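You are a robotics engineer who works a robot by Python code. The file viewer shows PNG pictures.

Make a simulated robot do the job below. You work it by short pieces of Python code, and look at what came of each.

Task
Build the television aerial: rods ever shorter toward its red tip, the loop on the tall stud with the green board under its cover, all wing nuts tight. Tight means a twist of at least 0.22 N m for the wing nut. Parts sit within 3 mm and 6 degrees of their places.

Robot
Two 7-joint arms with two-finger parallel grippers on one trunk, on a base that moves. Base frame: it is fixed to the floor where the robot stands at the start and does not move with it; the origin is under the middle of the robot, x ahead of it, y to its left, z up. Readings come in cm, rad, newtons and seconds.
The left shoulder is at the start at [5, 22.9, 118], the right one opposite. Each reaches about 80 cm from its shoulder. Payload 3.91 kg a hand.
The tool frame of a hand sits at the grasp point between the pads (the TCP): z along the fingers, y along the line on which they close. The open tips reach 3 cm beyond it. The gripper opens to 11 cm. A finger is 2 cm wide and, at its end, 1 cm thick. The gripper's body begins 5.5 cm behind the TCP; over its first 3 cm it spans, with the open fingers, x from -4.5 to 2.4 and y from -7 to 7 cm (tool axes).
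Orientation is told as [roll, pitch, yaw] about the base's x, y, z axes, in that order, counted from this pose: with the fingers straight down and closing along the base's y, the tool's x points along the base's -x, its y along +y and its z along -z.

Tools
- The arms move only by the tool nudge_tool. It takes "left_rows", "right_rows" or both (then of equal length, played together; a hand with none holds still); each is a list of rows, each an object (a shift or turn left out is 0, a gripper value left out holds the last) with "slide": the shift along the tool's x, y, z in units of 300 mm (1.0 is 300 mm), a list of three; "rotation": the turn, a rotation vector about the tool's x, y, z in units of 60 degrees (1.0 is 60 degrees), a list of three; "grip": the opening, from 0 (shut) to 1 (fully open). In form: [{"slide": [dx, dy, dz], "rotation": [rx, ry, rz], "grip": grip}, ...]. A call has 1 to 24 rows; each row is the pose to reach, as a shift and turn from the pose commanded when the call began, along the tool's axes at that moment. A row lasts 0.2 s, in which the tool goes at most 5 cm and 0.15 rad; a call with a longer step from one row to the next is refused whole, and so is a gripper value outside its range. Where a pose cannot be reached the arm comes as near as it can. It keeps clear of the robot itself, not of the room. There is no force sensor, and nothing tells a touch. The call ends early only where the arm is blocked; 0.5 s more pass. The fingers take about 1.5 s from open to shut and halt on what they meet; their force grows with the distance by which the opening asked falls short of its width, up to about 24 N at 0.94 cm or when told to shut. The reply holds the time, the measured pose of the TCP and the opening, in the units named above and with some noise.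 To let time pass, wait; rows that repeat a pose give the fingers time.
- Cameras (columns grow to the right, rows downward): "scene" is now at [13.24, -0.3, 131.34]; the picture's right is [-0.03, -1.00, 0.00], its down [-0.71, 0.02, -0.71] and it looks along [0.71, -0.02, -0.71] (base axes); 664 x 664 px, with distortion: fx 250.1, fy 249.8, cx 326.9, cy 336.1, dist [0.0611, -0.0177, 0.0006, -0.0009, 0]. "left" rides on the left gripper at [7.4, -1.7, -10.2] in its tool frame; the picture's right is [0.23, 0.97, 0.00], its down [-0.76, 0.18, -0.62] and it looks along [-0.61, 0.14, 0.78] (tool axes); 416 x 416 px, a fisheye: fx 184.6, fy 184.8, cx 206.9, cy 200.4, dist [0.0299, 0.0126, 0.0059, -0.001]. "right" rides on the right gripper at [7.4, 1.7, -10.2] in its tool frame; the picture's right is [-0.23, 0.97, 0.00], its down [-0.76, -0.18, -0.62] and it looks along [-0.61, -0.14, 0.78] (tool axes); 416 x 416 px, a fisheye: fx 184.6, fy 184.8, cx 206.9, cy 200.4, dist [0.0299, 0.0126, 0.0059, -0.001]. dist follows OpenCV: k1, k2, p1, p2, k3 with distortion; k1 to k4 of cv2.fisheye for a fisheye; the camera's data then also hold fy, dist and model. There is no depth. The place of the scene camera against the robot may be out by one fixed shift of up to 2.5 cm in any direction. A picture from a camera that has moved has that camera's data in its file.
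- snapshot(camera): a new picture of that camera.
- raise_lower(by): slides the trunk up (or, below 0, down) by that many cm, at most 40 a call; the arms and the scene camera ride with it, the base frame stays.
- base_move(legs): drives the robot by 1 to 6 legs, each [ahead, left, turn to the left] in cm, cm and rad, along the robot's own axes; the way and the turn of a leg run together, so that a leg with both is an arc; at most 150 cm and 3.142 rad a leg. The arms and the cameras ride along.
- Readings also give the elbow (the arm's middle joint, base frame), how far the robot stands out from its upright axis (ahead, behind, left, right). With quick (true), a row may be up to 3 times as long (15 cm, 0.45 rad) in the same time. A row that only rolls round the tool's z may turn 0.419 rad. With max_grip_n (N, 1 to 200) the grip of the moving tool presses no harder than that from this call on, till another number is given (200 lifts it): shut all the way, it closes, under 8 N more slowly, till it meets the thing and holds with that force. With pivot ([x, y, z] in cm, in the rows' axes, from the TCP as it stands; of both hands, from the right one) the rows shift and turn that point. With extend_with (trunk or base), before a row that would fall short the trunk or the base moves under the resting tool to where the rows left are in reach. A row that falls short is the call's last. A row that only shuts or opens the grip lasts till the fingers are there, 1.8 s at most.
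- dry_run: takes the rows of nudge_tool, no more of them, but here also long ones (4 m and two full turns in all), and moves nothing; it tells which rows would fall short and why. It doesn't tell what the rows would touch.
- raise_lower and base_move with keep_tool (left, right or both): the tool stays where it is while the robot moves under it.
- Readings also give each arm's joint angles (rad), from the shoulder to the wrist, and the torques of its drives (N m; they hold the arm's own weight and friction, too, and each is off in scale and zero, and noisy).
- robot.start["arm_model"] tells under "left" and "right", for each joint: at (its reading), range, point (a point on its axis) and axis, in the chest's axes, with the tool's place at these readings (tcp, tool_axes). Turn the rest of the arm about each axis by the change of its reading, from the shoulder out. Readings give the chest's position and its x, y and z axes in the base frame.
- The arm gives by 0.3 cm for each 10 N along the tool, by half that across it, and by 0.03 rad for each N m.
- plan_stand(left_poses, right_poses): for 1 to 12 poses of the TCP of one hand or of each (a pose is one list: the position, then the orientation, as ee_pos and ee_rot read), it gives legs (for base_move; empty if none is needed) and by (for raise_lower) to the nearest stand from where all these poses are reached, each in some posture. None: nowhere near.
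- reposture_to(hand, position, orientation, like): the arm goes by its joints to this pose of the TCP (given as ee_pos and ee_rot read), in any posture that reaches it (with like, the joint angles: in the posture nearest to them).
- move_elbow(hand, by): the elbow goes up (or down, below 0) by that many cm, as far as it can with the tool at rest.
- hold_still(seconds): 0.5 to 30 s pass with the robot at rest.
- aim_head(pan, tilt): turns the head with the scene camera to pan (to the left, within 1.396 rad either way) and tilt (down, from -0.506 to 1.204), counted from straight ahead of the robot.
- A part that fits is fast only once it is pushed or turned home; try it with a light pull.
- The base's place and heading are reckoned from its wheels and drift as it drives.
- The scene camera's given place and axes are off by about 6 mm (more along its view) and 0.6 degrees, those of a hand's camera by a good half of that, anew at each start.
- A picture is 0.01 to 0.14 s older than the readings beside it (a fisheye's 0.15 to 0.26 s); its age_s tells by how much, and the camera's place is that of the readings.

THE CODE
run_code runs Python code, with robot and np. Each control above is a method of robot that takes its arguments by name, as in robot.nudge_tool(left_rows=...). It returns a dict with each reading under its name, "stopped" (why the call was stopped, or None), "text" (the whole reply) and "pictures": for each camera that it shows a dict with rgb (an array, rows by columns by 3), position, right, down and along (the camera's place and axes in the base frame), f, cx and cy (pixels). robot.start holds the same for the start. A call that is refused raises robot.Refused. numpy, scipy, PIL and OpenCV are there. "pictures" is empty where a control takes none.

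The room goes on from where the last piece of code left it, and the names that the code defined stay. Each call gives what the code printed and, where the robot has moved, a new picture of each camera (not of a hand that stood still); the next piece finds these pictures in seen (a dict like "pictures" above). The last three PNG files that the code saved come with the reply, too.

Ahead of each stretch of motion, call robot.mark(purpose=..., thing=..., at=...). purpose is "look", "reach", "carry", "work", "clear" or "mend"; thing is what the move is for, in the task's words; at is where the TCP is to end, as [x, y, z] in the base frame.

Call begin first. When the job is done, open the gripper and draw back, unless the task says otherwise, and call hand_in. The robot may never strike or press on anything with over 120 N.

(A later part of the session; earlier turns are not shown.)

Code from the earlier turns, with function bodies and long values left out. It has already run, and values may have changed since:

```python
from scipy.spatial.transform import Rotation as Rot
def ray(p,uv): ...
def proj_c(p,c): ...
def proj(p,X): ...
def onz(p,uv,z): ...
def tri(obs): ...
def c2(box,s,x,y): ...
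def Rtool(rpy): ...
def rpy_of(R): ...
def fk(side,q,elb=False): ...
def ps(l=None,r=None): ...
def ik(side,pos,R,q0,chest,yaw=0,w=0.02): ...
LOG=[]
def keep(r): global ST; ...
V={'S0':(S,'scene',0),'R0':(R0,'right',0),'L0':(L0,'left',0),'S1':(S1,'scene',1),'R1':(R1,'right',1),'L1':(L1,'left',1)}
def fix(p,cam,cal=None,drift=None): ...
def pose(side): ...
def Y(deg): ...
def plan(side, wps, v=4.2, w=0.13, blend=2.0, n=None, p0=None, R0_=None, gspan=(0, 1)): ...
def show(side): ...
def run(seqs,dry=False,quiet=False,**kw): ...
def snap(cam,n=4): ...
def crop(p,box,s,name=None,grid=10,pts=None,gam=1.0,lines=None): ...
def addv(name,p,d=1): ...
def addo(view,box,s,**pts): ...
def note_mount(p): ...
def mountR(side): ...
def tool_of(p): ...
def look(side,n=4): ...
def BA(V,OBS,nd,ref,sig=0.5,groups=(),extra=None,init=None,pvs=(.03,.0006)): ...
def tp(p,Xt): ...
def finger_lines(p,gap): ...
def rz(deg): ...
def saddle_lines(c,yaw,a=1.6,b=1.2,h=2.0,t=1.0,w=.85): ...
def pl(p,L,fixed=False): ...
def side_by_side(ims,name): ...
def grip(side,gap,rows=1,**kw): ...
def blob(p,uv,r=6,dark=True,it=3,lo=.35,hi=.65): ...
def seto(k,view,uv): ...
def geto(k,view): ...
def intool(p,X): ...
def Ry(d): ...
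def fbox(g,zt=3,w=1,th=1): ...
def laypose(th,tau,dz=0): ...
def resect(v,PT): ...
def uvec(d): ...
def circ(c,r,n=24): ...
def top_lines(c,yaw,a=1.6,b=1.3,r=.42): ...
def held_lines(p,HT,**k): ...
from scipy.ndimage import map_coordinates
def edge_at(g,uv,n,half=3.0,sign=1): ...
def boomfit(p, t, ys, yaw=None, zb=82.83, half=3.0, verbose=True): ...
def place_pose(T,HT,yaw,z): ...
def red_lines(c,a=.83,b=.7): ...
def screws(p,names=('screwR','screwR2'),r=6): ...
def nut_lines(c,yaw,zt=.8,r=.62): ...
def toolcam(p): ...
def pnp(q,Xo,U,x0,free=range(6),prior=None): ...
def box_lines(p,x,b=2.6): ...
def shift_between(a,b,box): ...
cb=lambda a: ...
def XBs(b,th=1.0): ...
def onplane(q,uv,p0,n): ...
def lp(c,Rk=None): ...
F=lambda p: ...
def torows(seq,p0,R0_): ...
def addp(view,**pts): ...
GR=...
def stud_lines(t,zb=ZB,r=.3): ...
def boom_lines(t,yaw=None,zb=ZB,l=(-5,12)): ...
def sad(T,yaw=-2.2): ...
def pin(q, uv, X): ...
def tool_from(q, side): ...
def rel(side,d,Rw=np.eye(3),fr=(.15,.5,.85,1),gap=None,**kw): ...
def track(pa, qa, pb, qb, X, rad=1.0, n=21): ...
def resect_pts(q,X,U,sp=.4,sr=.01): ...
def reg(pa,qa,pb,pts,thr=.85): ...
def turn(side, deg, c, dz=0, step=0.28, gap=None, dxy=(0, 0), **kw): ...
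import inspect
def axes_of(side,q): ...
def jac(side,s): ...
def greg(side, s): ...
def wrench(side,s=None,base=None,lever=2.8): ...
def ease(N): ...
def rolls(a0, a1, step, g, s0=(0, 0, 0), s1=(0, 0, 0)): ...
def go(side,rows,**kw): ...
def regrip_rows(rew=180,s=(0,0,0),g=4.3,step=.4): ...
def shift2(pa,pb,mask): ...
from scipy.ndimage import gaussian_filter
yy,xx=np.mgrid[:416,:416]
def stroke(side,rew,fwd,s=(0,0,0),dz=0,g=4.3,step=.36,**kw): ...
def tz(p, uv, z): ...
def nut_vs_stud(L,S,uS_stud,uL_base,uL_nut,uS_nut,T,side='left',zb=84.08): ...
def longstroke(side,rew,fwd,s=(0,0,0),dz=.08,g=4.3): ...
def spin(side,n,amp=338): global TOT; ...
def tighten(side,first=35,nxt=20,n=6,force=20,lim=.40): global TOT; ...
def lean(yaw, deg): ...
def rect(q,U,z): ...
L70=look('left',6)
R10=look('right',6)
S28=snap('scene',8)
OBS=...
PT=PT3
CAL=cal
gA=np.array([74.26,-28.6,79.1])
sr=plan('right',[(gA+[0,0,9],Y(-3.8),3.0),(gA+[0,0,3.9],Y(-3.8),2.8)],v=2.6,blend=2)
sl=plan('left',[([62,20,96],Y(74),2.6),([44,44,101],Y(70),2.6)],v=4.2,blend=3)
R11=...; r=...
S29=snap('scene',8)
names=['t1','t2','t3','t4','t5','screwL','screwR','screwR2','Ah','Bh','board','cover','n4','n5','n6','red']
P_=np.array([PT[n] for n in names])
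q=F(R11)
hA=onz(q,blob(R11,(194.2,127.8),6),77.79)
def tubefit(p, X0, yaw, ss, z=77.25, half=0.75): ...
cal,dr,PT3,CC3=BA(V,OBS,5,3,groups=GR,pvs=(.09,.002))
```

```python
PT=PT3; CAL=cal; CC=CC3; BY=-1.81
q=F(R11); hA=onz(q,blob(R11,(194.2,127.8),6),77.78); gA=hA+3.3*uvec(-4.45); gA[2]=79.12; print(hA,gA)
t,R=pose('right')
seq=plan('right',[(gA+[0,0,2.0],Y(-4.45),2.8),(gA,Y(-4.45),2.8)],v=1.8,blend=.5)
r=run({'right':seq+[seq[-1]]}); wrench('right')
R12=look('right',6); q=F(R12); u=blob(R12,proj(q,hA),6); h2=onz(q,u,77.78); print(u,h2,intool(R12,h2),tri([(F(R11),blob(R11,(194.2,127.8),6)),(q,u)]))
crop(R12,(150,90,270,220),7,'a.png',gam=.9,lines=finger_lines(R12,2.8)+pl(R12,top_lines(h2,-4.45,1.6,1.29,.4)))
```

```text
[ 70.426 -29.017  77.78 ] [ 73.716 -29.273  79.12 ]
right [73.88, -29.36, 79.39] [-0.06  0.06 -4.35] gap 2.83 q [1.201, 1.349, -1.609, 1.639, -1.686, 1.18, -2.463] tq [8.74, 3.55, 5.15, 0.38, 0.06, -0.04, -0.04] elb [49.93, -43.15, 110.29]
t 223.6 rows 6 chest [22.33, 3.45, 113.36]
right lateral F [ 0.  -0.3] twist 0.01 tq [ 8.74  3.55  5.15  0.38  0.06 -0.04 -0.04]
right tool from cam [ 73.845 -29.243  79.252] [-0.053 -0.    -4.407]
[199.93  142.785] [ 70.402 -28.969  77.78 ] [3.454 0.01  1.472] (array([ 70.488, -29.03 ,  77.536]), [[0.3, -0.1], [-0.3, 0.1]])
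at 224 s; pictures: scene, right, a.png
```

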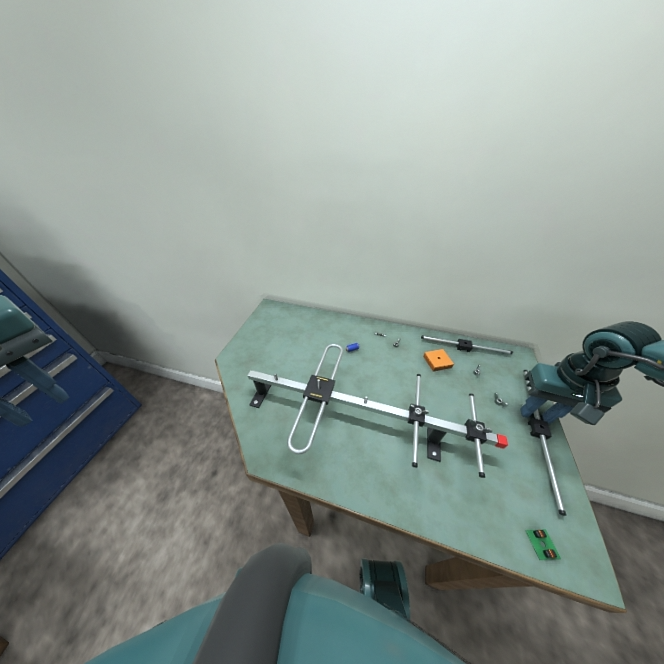

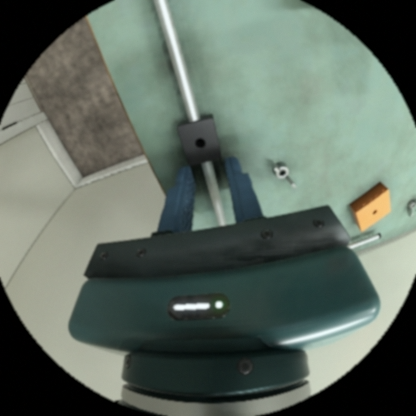

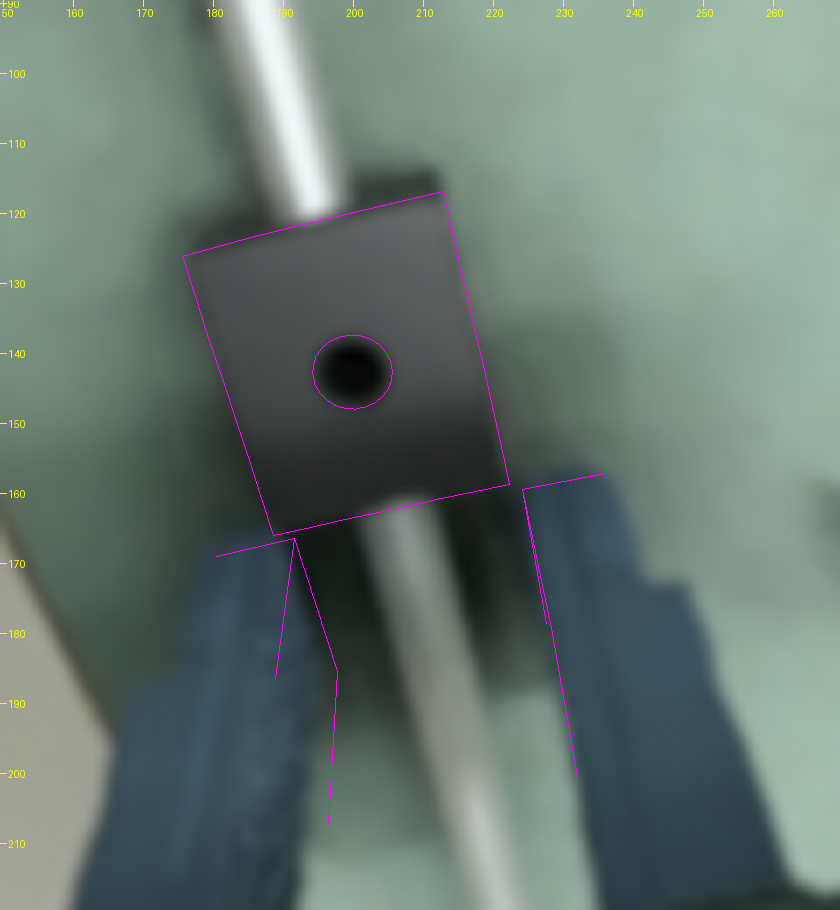

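```python
s=[0,0,.17/30]
go('right',[{'slide':s,'rotation':[0,0,0],'grip':2.8/11},{'slide':s,'rotation':[0,0,0],'grip':0.}])
R13=look('right',4); uA=blob(R13,(200,143),6); print(uA,tz(R13,uA,1.33))
assert .5<ST['right_finger_gap']<.9
T=np.array(PT['t1']); t,R=pose('right'); pA=T+3.45*uvec(BY)
robot.mark(purpose='carry',thing='longest rod',at=[pA[0],pA[1],85.3])
seq=plan('right',[(t+[0,0,6],Y(-4.4),0),(t+[-1,3,12.6],Y(-4),0),([pA[0]+.5,pA[1]-9,92],Y(BY),0),([pA[0],pA[1]-3.2,89.8],Y(BY),0)],v=4.0,blend=2)
print(np.array([s[0] for s in seq]).round(1))
r=run({'right':seq+[seq[-1]]})
R14=look('right',6); S30=snap('scene',6); print(blob(R14,uA,6))
crop(R14,(150,70,300,200),7,'a.png',gam=.9,lines=pl(R14,[circ(T,.3),circ(PT['b1'],.3)]))
```

```text
right [73.81, -29.33, 79.33] [-0.06  0.06 -4.35] gap 0.65 q [1.199, 1.347, -1.611, 1.637, -1.686, 1.178, -2.461] tq [8.68, 3.61, 5.15, 0.51, -0.06, 0.03, -0.04] elb [49.79, -42.94, 110.02]
t 224.5 fk [ 40.004 -46.036 -34.043] rows 2
right tool from cam [ 73.826 -29.274  79.175] [-0.09   0.059 -4.373]
[199.354 143.48 ] [ 3.465 -0.025  1.33 ]
[[ 73.8 -29.3  80.1]
 [ 73.8 -29.2  83. ]
 [ 73.6 -28.5  86.7]
 [ 73.1 -26.9  90. ]
 [ 72.6 -24.2  91.6]
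 [ 72.1 -20.4  91.8]
 [ 71.7 -16.6  91.8]
 [ 71.2 -12.8  91.8]
 [ 70.8  -9.   91.9]
 [ 70.4  -5.2  91.9]
 [ 69.9  -1.4  91.9]
 [ 69.5   2.4  91.9]
 [ 69.    6.2  92. ]
 [ 68.6  10.   92. ]
 [ 68.1  13.8  91.9]
 [ 67.8  17.5  91.1]
 [ 67.5  20.2  90.1]
 [ 67.5  21.1  89.8]]
right [67.54, 20.98, 90.2] [ 0.4  -0.17 -2.12] gap 0.65 q [1.48, 0.08, -1.566, 1.295, -1.66, 1.538, -1.602] tq [15.95, 0.25, 5.69, 0.73, 0.01, -0.07, -0.05] elb [63.29, -8.86, 110.23]
t 228.5 rows 19 chest [22.28, 3.42, 112.94]
right tool from cam [67.61  21.15  90.151] [ 0.425 -0.258 -2.13 ]
[198.75  146.112]
at 229 s; pictures: scene, right, a.png
```

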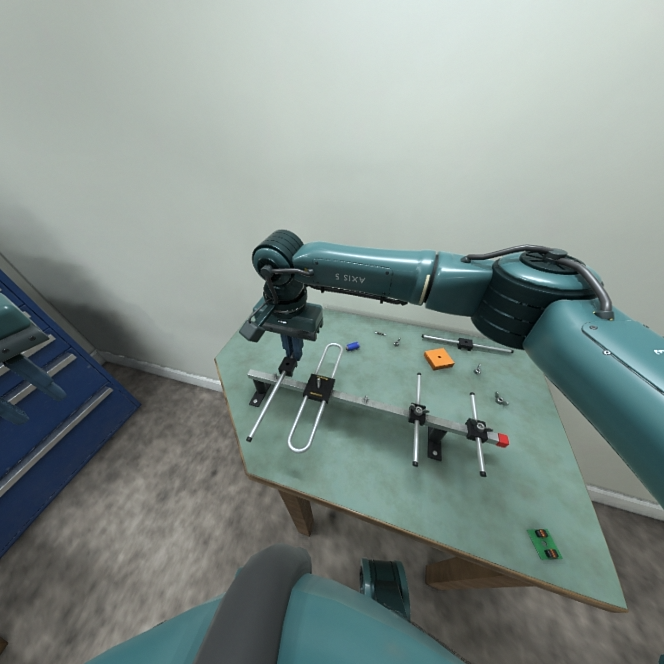

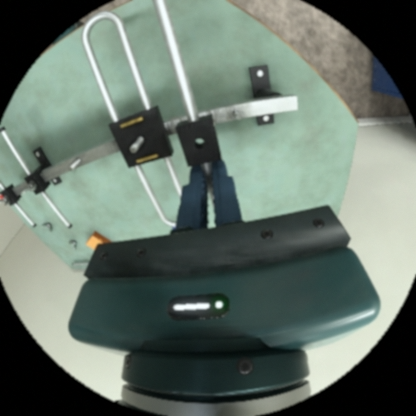

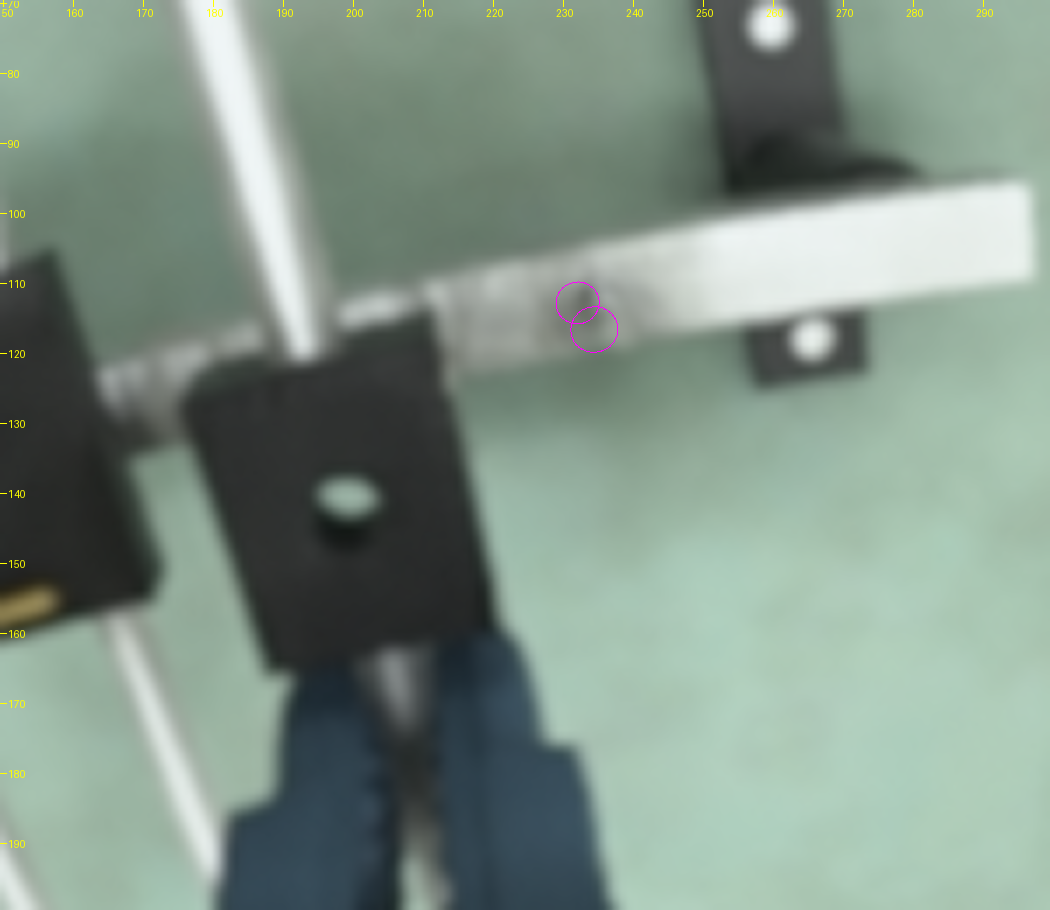

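```python
q=F(R14)
Us={'screwL':blob(R14,(259.5,73),5,False),'screwL2':blob(R14,(265.5,118),4,False),'boomE0':(296.8,95.4),'boomE1':(297.3,109.2),'footL2':(257.7,125.2),'footL3':(273.3,122.7)}
for k,u in Us.items(): print(k,np.round(u,1),proj(q,PT[k]).round(1))
print(proj(q,PT['t2']),proj(q,PT['t3']),proj(q,PT['screwR']))
a=crop(R14,(215,98,250,130),20,None,gam=1.6); b=crop(R14,(105,105,225,175),8,None,gam=.55); side_by_side([a,b],'a.png')
boomfit(R14,PT['t1'],[-1.5,-1,1.5,2.5,4,5.5],zb=82.96)
```

```text
screwL [259.6  73. ] [257.6  73.7]
screwL2 [265.5 117.3] [263.7 118.3]
boomE0 [296.8  95.4] [294.2  95.8]
boomE1 [297.3 109.2] [295.8 109.6]
footL2 [257.7 125.2] [255.4 125.8]
footL3 [273.3 122.7] [272.2 122.9]
[130.956 150.06 ] [ 70.262 169.095] [ 37.26 154.79]
[[-1.5   -1.     1.5    2.5    4.     5.5  ]
 [-0.011 -0.002 -0.006 -0.045 -0.036  0.011]
 [-0.098 -0.078 -0.043  0.007  0.001 -0.023]
 [-0.055 -0.04  -0.025 -0.019 -0.018 -0.006]]
at 229 s; pictures: a.png
```

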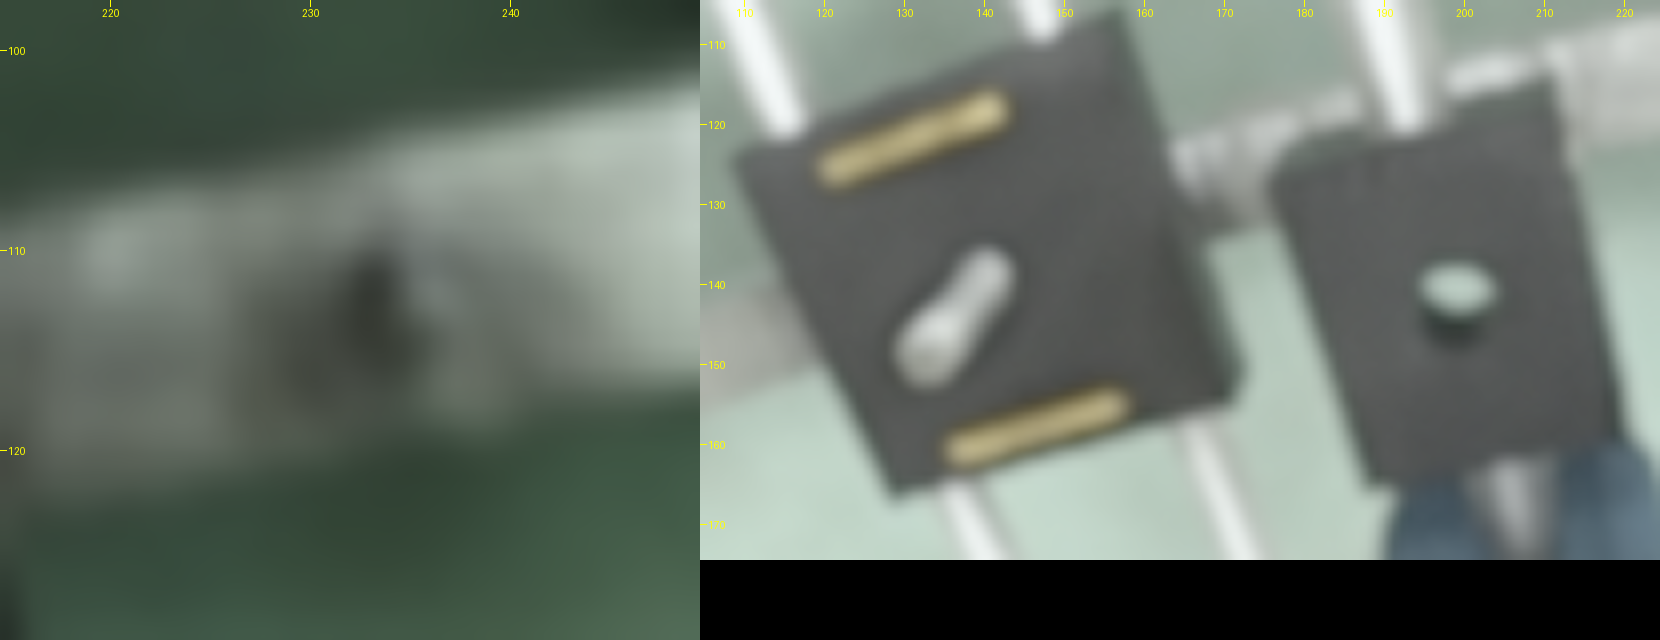

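```python
Us['t2']=(132.6,149.0); Us['t1']=(236.7,116.0)
q14=resect_pts(q,[PT[k] for k in Us],[Us[k] for k in Us]); tt,Rt=tool_from(q14,'right'); print(tt,np.degrees(rpy_of(Rt)),pose('right')[0])
print('saddle shift R13->R14',shift2(R13,R14,(xx>172)&(xx<190)&(yy>135)&(yy<163)),shift2(R13,R14,(xx>210)&(xx<224)&(yy>128)&(yy<158)))
HA=tz(R14,(199.1,143.3),1.35); print(HA)
ln=[tt+l@Rt.T for l in top_lines(HA,0,1.6,1.29,.4)]
crop(R14,(160,100,260,180),10,'a.png',gam=.6,lines=pl(q14,ln+[circ(T,.3)],True))
print('tube',[tz(R14,u,1.85).round(2) for u in ((190,110),(180.7,75),(161,0))])
```

```text
resect [-0.015 -0.115 -0.046 -0.006 -0.003  0.001] res [-0.1  0.  -0.   0.4 -0.3 -0.   0.7  0.1 -0.6 -0.   0.6 -0.3  0.  -0.   0.  -0.1]
[67.628 20.983 90.138] [ 0.107 -0.434 -2.064] [67.61  21.15  90.151]
saddle shift R13->R14 (array([4.02, 2.49]), np.float64(0.34)) (array([1.16, 9.72]), np.float64(0.636))
[ 3.472 -0.041  1.35 ]
tube [array([ 5.81, -0.08,  1.85]), array([ 8.24, -0.03,  1.85]), array([13.29,  0.11,  1.85])]
at 229 s; pictures: a.png
```

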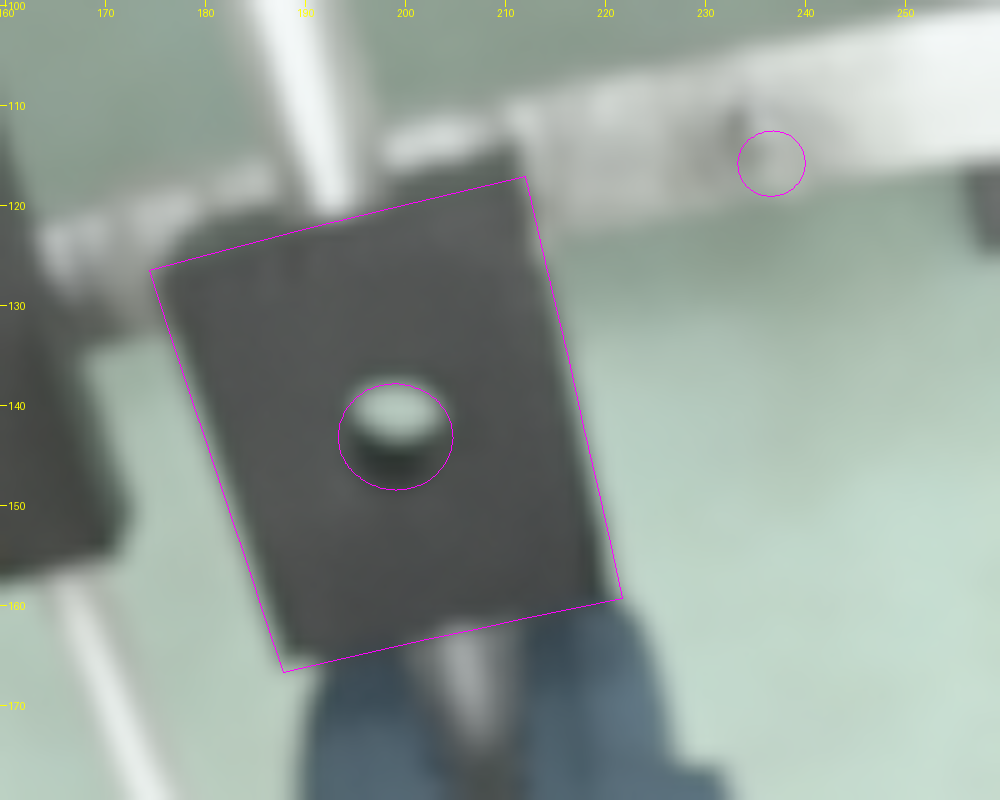

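```python
t,R=pose('right'); tgt=T-Y(BY)@HA; tgt[2]=87.55; d=tgt-tt; print(d)
Rn=Rot.from_rotvec([0,.004,.003]).as_matrix()@R
seq=plan('right',[(t+[d[0],d[1]*.93,d[2]*.45],Rn,0),(t+d,Rn,0)],v=1.6,blend=.6)
r=run({'right':seq+[seq[-1]]})
R15=look('right',6); q=F(R15)
pts=[(PT['screwL'],1.0),(PT['screwL2'],1.0),((PT['boomE0']+PT['boomE1'])/2,1.3),(PT['t2']+[2.03,0,-2],1.4),(PT['t2']+[-2.03,0,-2],1.4),(PT['t2'],.6)]
q15=reg(R14,q14,R15,pts); tt,Rt=tool_from(q15,'right'); hb=tt+Rt@(HA+[0,0,1.1]); print(tt,np.degrees(rpy_of(Rt)),'hole bottom - stud',hb-T)
boomfit(R15,PT['t1'],[-5,-4,-3,2.5,4,5.5],zb=82.96)
ln=[tt+l@Rt.T for l in top_lines(HA,0,1.6,1.29,.4)]
crop(R15,(160,100,260,180),10,'a.png',gam=.7,lines=pl(q15,ln+[circ(T,.3),circ(hb,.4)],True))
```

```text
[-0.15   3.354 -2.588]
right [67.4, 24.55, 87.59] [ 0.4  -0.06 -1.95] gap 0.65 q [1.438, -0.049, -1.592, 1.117, -1.684, 1.494, -1.646] tq [15.97, -0.34, 5.01, 0.87, -0.06, -0.09, 0.01] elb [61.98, -4.86, 109.04]
t 229.8 rows 6 chest [22.28, 3.42, 112.94]
right tool from cam [67.29  24.687 87.417] [ 0.294 -0.121 -1.977]
resect [ 0.083 -0.224  0.291  0.003 -0.005 -0.001] res [ 0.3 -0.  -0.2 -0.1 -0.2  0.1  0.2 -0.1 -0.   0.1]
[67.423 24.482 87.742] [ 0.451 -0.393 -2.049] hole bottom - stud [-0.037  0.178  0.595]
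[[-5.    -4.    -3.     2.5    4.     5.5  ]
 [-0.194 -0.192 -0.157 -0.164 -0.188 -0.181]
 [   nan -0.213    nan -0.228  0.107 -0.225]
 [   nan -0.202    nan -0.196 -0.04  -0.203]]
at 230 s; pictures: scene, right, a.png
```

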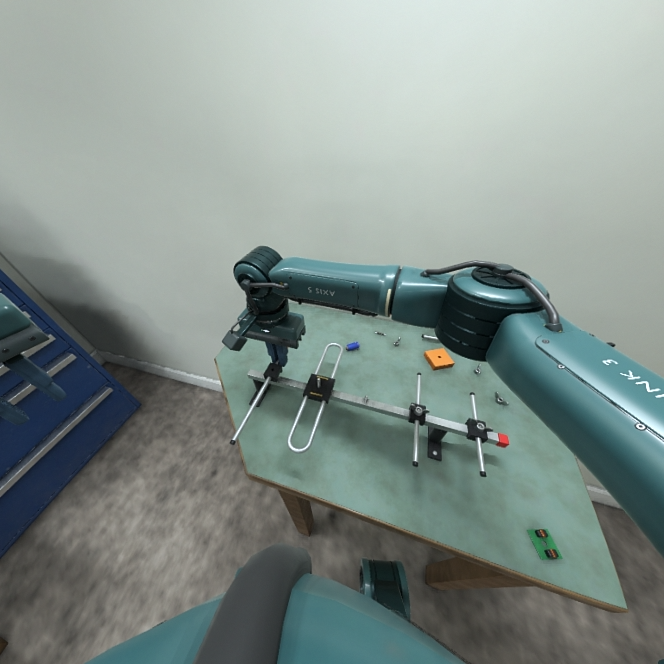

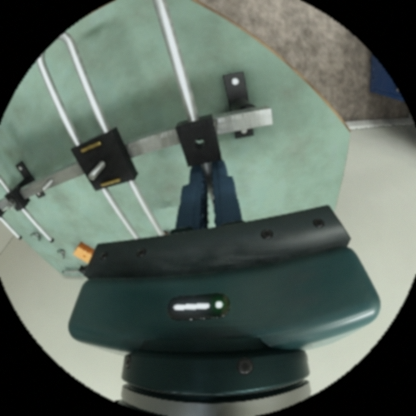

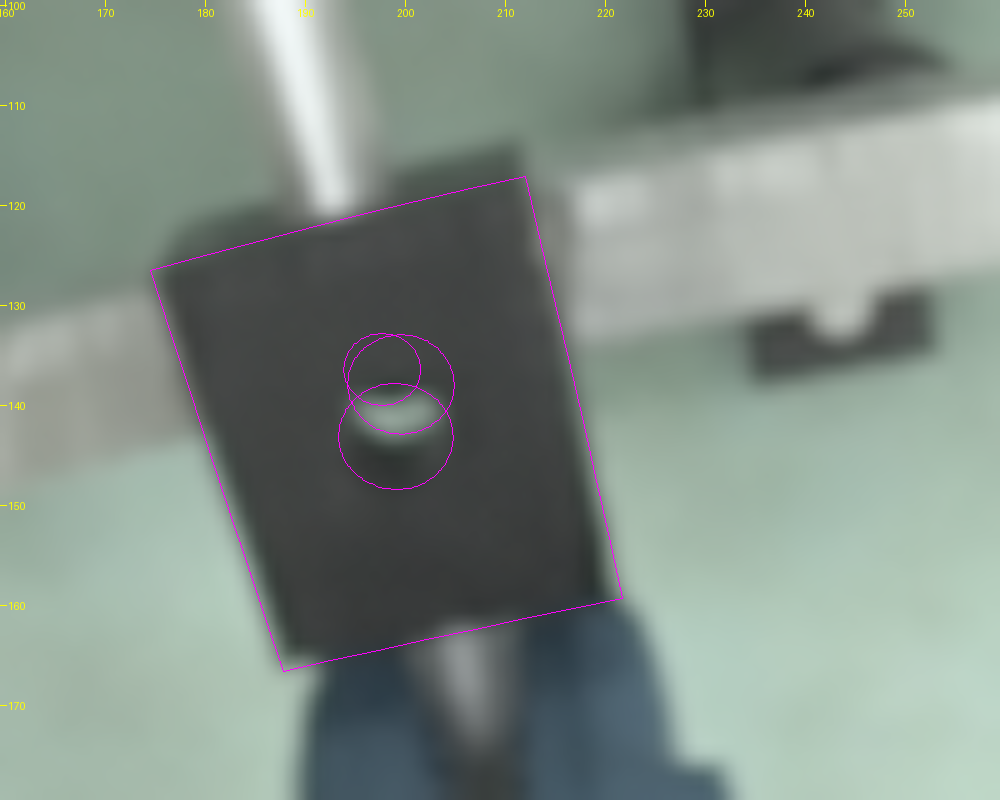

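```python
R16=look('right',8); q16=reg(R14,q14,R16,pts+[(PT['t2']+[2.55,2.55,-2.2],.8),(PT['t2']+[-2.55,2.55,-2.2],.8),(PT['footL0'],.8)]); tt,Rt=tool_from(q16,'right'); hb=tt+Rt@(HA+[0,0,1.1]); print(tt,np.degrees(rpy_of(Rt)),'hole bottom - stud',hb-T, R16.get('age_s'))
print(shift2(R15,R16,(xx>220)&(xx<280)&(yy>70)&(yy<135)))
S31=snap('scene',6)
a=crop(R16,(180,125,220,160),20,None,gam=.7,lines=pl(q16,[circ(T,.3)],True)); b=crop(S31,(255,350,300,395),16,None,gam=.7); side_by_side([a,b],'a.png')
```

```text
right tool from cam [67.29  24.687 87.417] [ 0.294 -0.121 -1.977]
resect [ 0.075 -0.303  0.313  0.006 -0.005  0.   ] res [ 0.2 -0.  -0.1 -0.1 -0.2  0.   0.2 -0.3  0.  -0.  -1.1  0.8  0.3  0.1 -0.  -0.2]
[67.421 24.453 87.761] [ 0.658 -0.41  -1.966] hole bottom - stud [-0.037  0.153  0.613] 0.226
(array([0., 0.]), np.float64(1.0))
at 230 s; pictures: a.png
```

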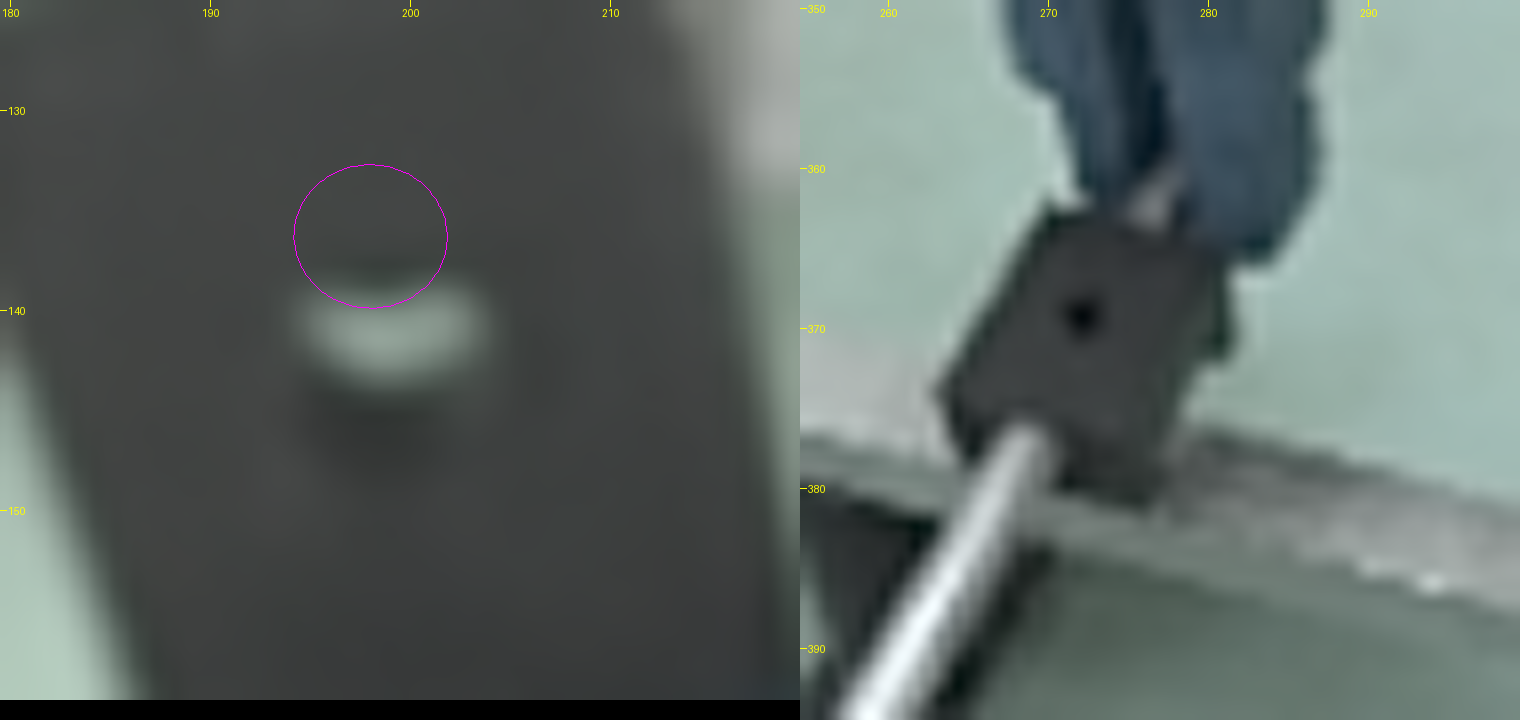

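```python
t,R=pose('right'); dd=np.array([.035,-.14,0])
seq=[(t+dd*a+[0,0,-z],R,0) for a,z in((.8,.1),(1,.35),(1,.7),(1,1.0),(1,1.1),(1,1.1))]
r=run({'right':seq}); wrench('right')
R17=look('right',6); pts2=[pts[0]]+pts[2:]+[(PT['footL0'],.8)]; q17=reg(R16,q16,R17,pts2); tt,Rt=tool_from(q17,'right'); hb=tt+Rt@(HA+[0,0,1.1]); print(tt,np.degrees(rpy_of(Rt)),'hole bottom - stud',hb-T)
ln=[tt+l@Rt.T for l in top_lines(HA,0,1.6,1.29,.4)]
crop(R17,(160,100,260,180),10,'a.png',gam=.7,lines=pl(q17,ln+[circ(T,.3)],True))
```

```text
right [67.35, 24.38, 86.49] [ 0.17 -0.11 -1.66] gap 0.65 q [1.421, -0.049, -1.606, 1.11, -1.695, 1.478, -1.658] tq [15.5, -0.69, 5.06, 0.51, 0.25, -0.15, -0.1] elb [62.07, -5.49, 108.4]
t 231.3 rows 6 chest [22.29, 3.41, 112.94]
right lateral F [ 1.1 -0.8] twist -0.05 tq [15.5  -0.69  5.06  0.51  0.25 -0.15 -0.1 ]
right tool from cam [67.378 24.35  86.224] [ 0.185  0.003 -1.654]
resect [ 0.017 -0.057  0.028  0.007 -0.007  0.001] res [ 0.   0.  -0.2 -0.2  0.1 -0.1  0.2 -0.1 -0.7  0.8  0.2  0.1]
[67.47  24.38  86.293] [ 0.605 -0.373 -1.591] hole bottom - stud [ 0.009  0.055 -0.852]
at 231 s; pictures: scene, right, a.png
```

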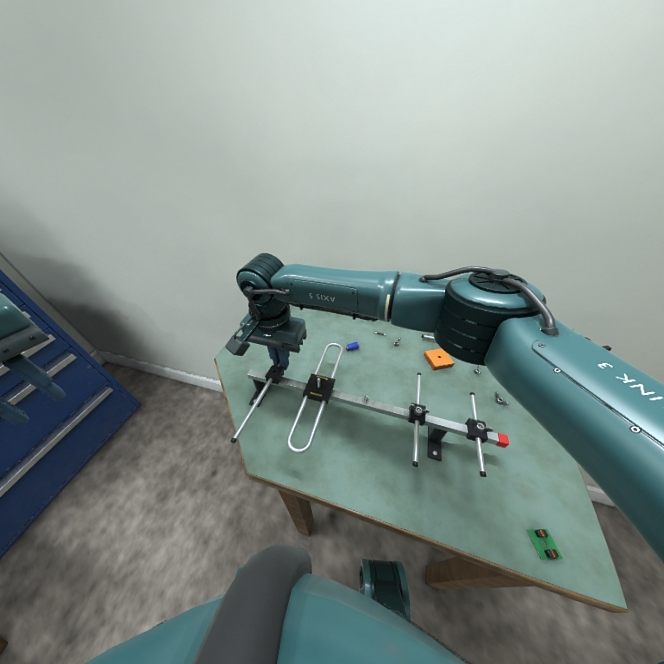

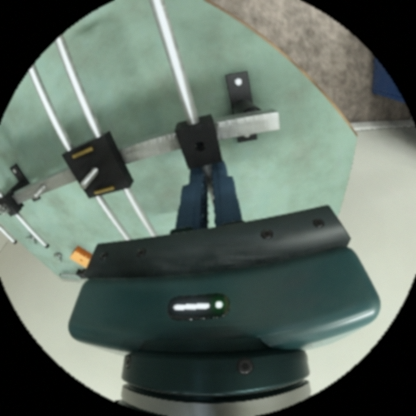

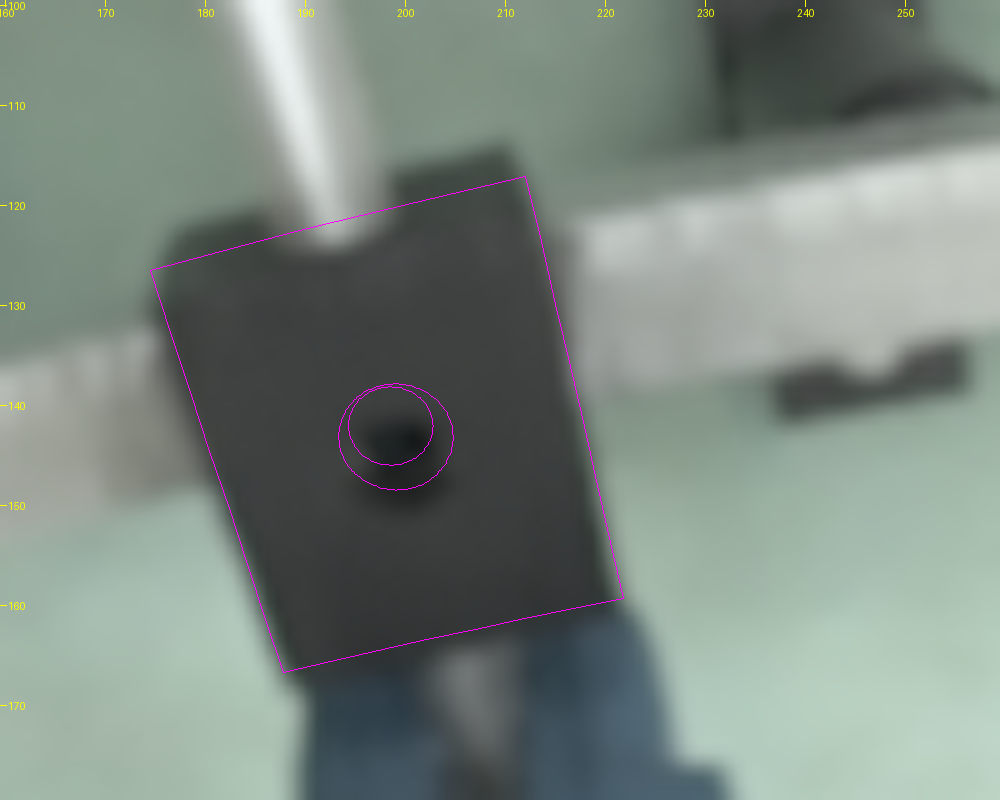

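```python
R18=snap('right',16); S32=snap('scene',12)
def stretch(p,box,s,lo,hi,**k):
    a=dict(p); a['rgb']=np.clip((p['rgb']-lo)/(hi-lo),0,1)*255; return crop(a,box,s,None,**k)
print(R18['rgb'][138:152,193:206].mean(2).round().astype(int))
side_by_side([stretch(R16,(170,108,228,172),14,0,90),stretch(R18,(170,108,228,172),14,0,90)],'a.png')
side_by_side([crop(S,(220,345,310,455),9,None,gam=.7) for S in (S31,S32)],'b.png')
```

```text
[[35 35 35 35 35 35 35 35 35 35 35 35 35]
 [35 35 35 35 35 35 35 35 35 35 35 35 35]
 [35 35 34 34 34 34 34 34 34 34 34 34 35]
 [35 35 34 32 31 30 29 28 28 30 32 33 34]
 [35 34 32 29 25 23 21 19 19 22 27 31 33]
 [35 34 30 25 19 16 15 13 11 15 23 30 33]
 [35 35 33 26 18 15 14 12 10 13 22 29 33]
 [36 37 37 30 21 15 14 13 13 15 22 29 33]
 [36 37 37 31 21 15 14 15 16 18 22 28 32]
 [36 34 32 26 19 15 14 15 17 18 20 25 30]
 [35 32 29 24 19 17 15 15 16 17 19 24 29]
 [35 33 29 25 21 19 17 16 16 18 22 27 31]
 [35 34 31 28 26 23 21 20 20 23 27 31 33]
 [34 34 32 31 30 28 27 27 28 29 32 33 34]]
at 231 s; pictures: a.png, b.png
```

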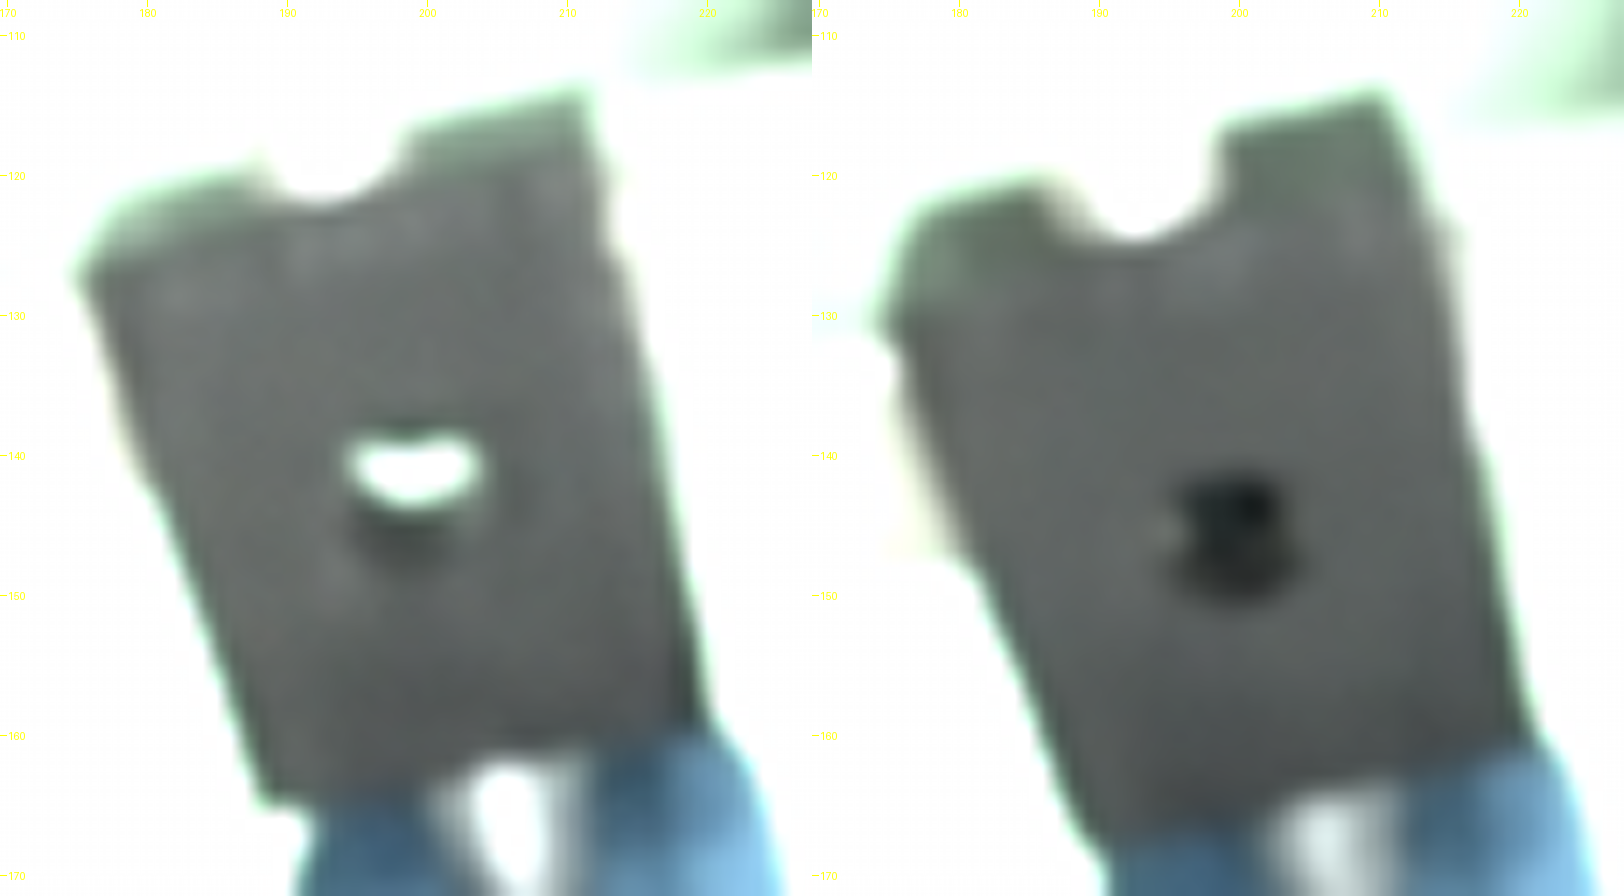

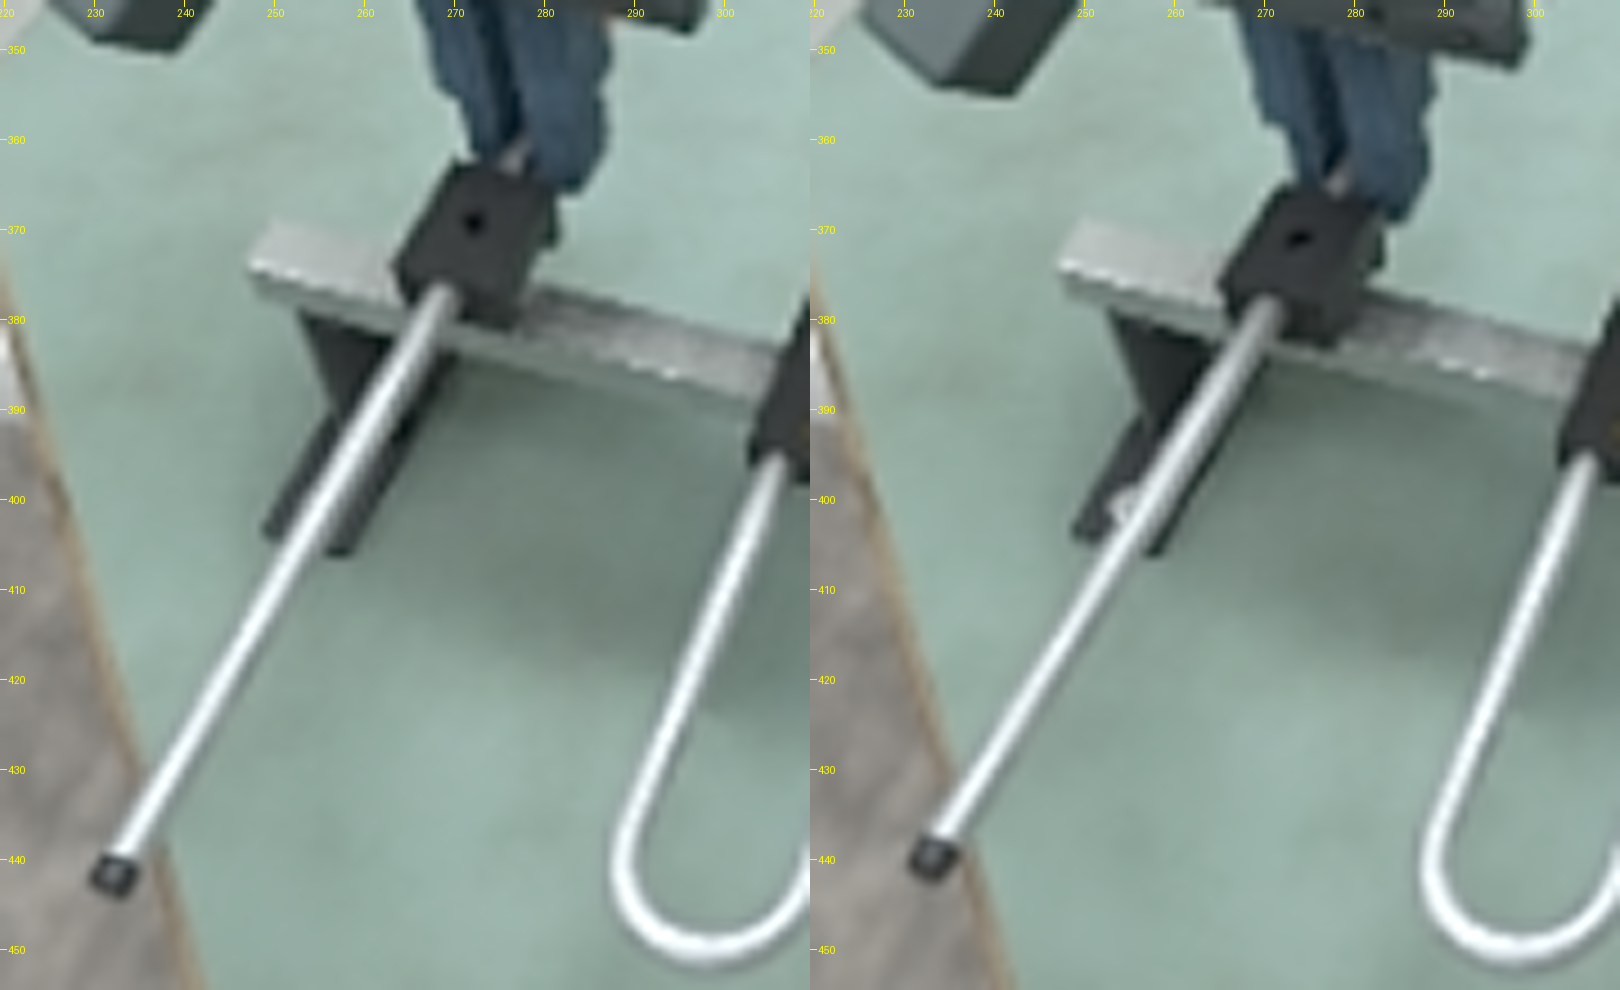

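```python
for S,Rr,qr,uS,uR,uE in((S31,R16,q16,(272.1,369),(199.1,143.3),(232.1,441.7)),(S32,R18,q17,(274,370.9),(199.6,145.9),(233.1,439.9))):
    sh=shift_between(S29,S,(284,395,325,455))[0]; sh2=shift_between(S29,S,(244,366,258,380))[0]; print('shift',sh,sh2)
    qS=pin(F(S),np.array([275.0,374.5])+sh2,T); uS=blob(S,uS,2); X,res=tri([(qr,np.array(uR)),(qS,uS)]); print(uS,'hole top - stud',X-T,res)
    d=ray(qS,uE); o=qS['position']; c=X-[0,0,.55]
    # the end lies 14.7 from the centre
    b=d@(o-c); disc=b*b-((o-c)@(o-c)-14.7**2); 
    for sgn in(-1,1):
        E=o+d*(-b+sgn*np.sqrt(disc)); v=(E-c)/14.7; print('  end',E.round(2),'pitch',np.degrees(np.arcsin(v[2])).round(1),'yaw',np.degrees(np.arctan2(-v[1],-v[0])).round(1))
```

```text
shift [-0.187 -0.809] [-0.501 -1.054]
[272.316 369.334] hole top - stud [-0.045  0.148  1.494] [[0.2, -1.2], [0.3, -0.3]]
  end [49.27 25.09 85.68] pitch 0.3 yaw -2.1
  end [51.2  28.1  79.24] pitch -25.7 yaw -15.6
shift [-0.213 -0.809] [-0.54  -1.017]
[273.847 371.082] hole top - stud [0.058 0.066 0.681] [[-0.1, 0.4], [-0.1, 0.1]]
  end [49.43 24.86 86.15] pitch 5.3 yaw -1.5
  end [52.07 28.89 77.54] pitch -29.6 yaw -20.2
at 231 s; pictures: none, as the robot has not moved
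```

```python
t,R=pose('right'); tt,Rt=tool_from(q17,'right'); C=t+(T-tt)
seq=[]
for f,z in((.3,0),(.75,.03),(1,.18),(1,.42),(1,.55),(1,.55)):
    Rw=Rot.from_rotvec(uvec(BY+90)*np.radians(-4.8*f)).as_matrix(); seq.append((C+Rw@(t-C)+np.array([0,-.045,0])*min(1,f*1.3)+[0,0,-z],Rw@R,0))
r=run({'right':seq}); wrench('right')
R19=look('right',10); S33=snap('scene',8); q19=reg(R17,q17,R19,pts2)
def rodstate(S,qr,uR,uS,uE,L=14.7):
    sh2=shift_between(S29,S,(244,366,258,380))[0]; qS=pin(F(S),np.array([275.0,374.5])+sh2,T); uS=blob(S,uS,2); X,res=tri([(qr,np.array(uR)),(qS,uS)]); print(uS,'hole top - stud',X-T,res)
side_by_side([stretch(R19,(170,108,228,172),14,0,90),crop(S33,(220,345,310,455),8,None,gam=.7)],'a.png')
```

```text
right [67.15, 24.3, 86.18] [ 0.11 -4.53 -1.78] gap 0.65 q [1.433, -0.038, -1.639, 1.178, -1.756, 1.456, -1.585] tq [16.34, -0.1, 5.24, 0.75, -0.06, 0.07, 0.03] elb [62.05, -5.26, 108.47]
t 232.6 rows 6 chest [22.28, 3.42, 112.94]
right lateral F [-0.3  0.3] twist 0.08 tq [16.34 -0.1   5.24  0.75 -0.06  0.07  0.03]
right tool from cam [67.121 24.355 86.026] [ 0.112 -4.622 -1.788]
resect [ 0.135 -0.126  0.129  0.004 -0.006 -0.   ] res [-0.1 -0.2 -0.1 -0.2 -0.1 -0.3  0.5  0.  -0.2  0.6  0.5  0.4]
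at 233 s; pictures: scene, right, a.png
```

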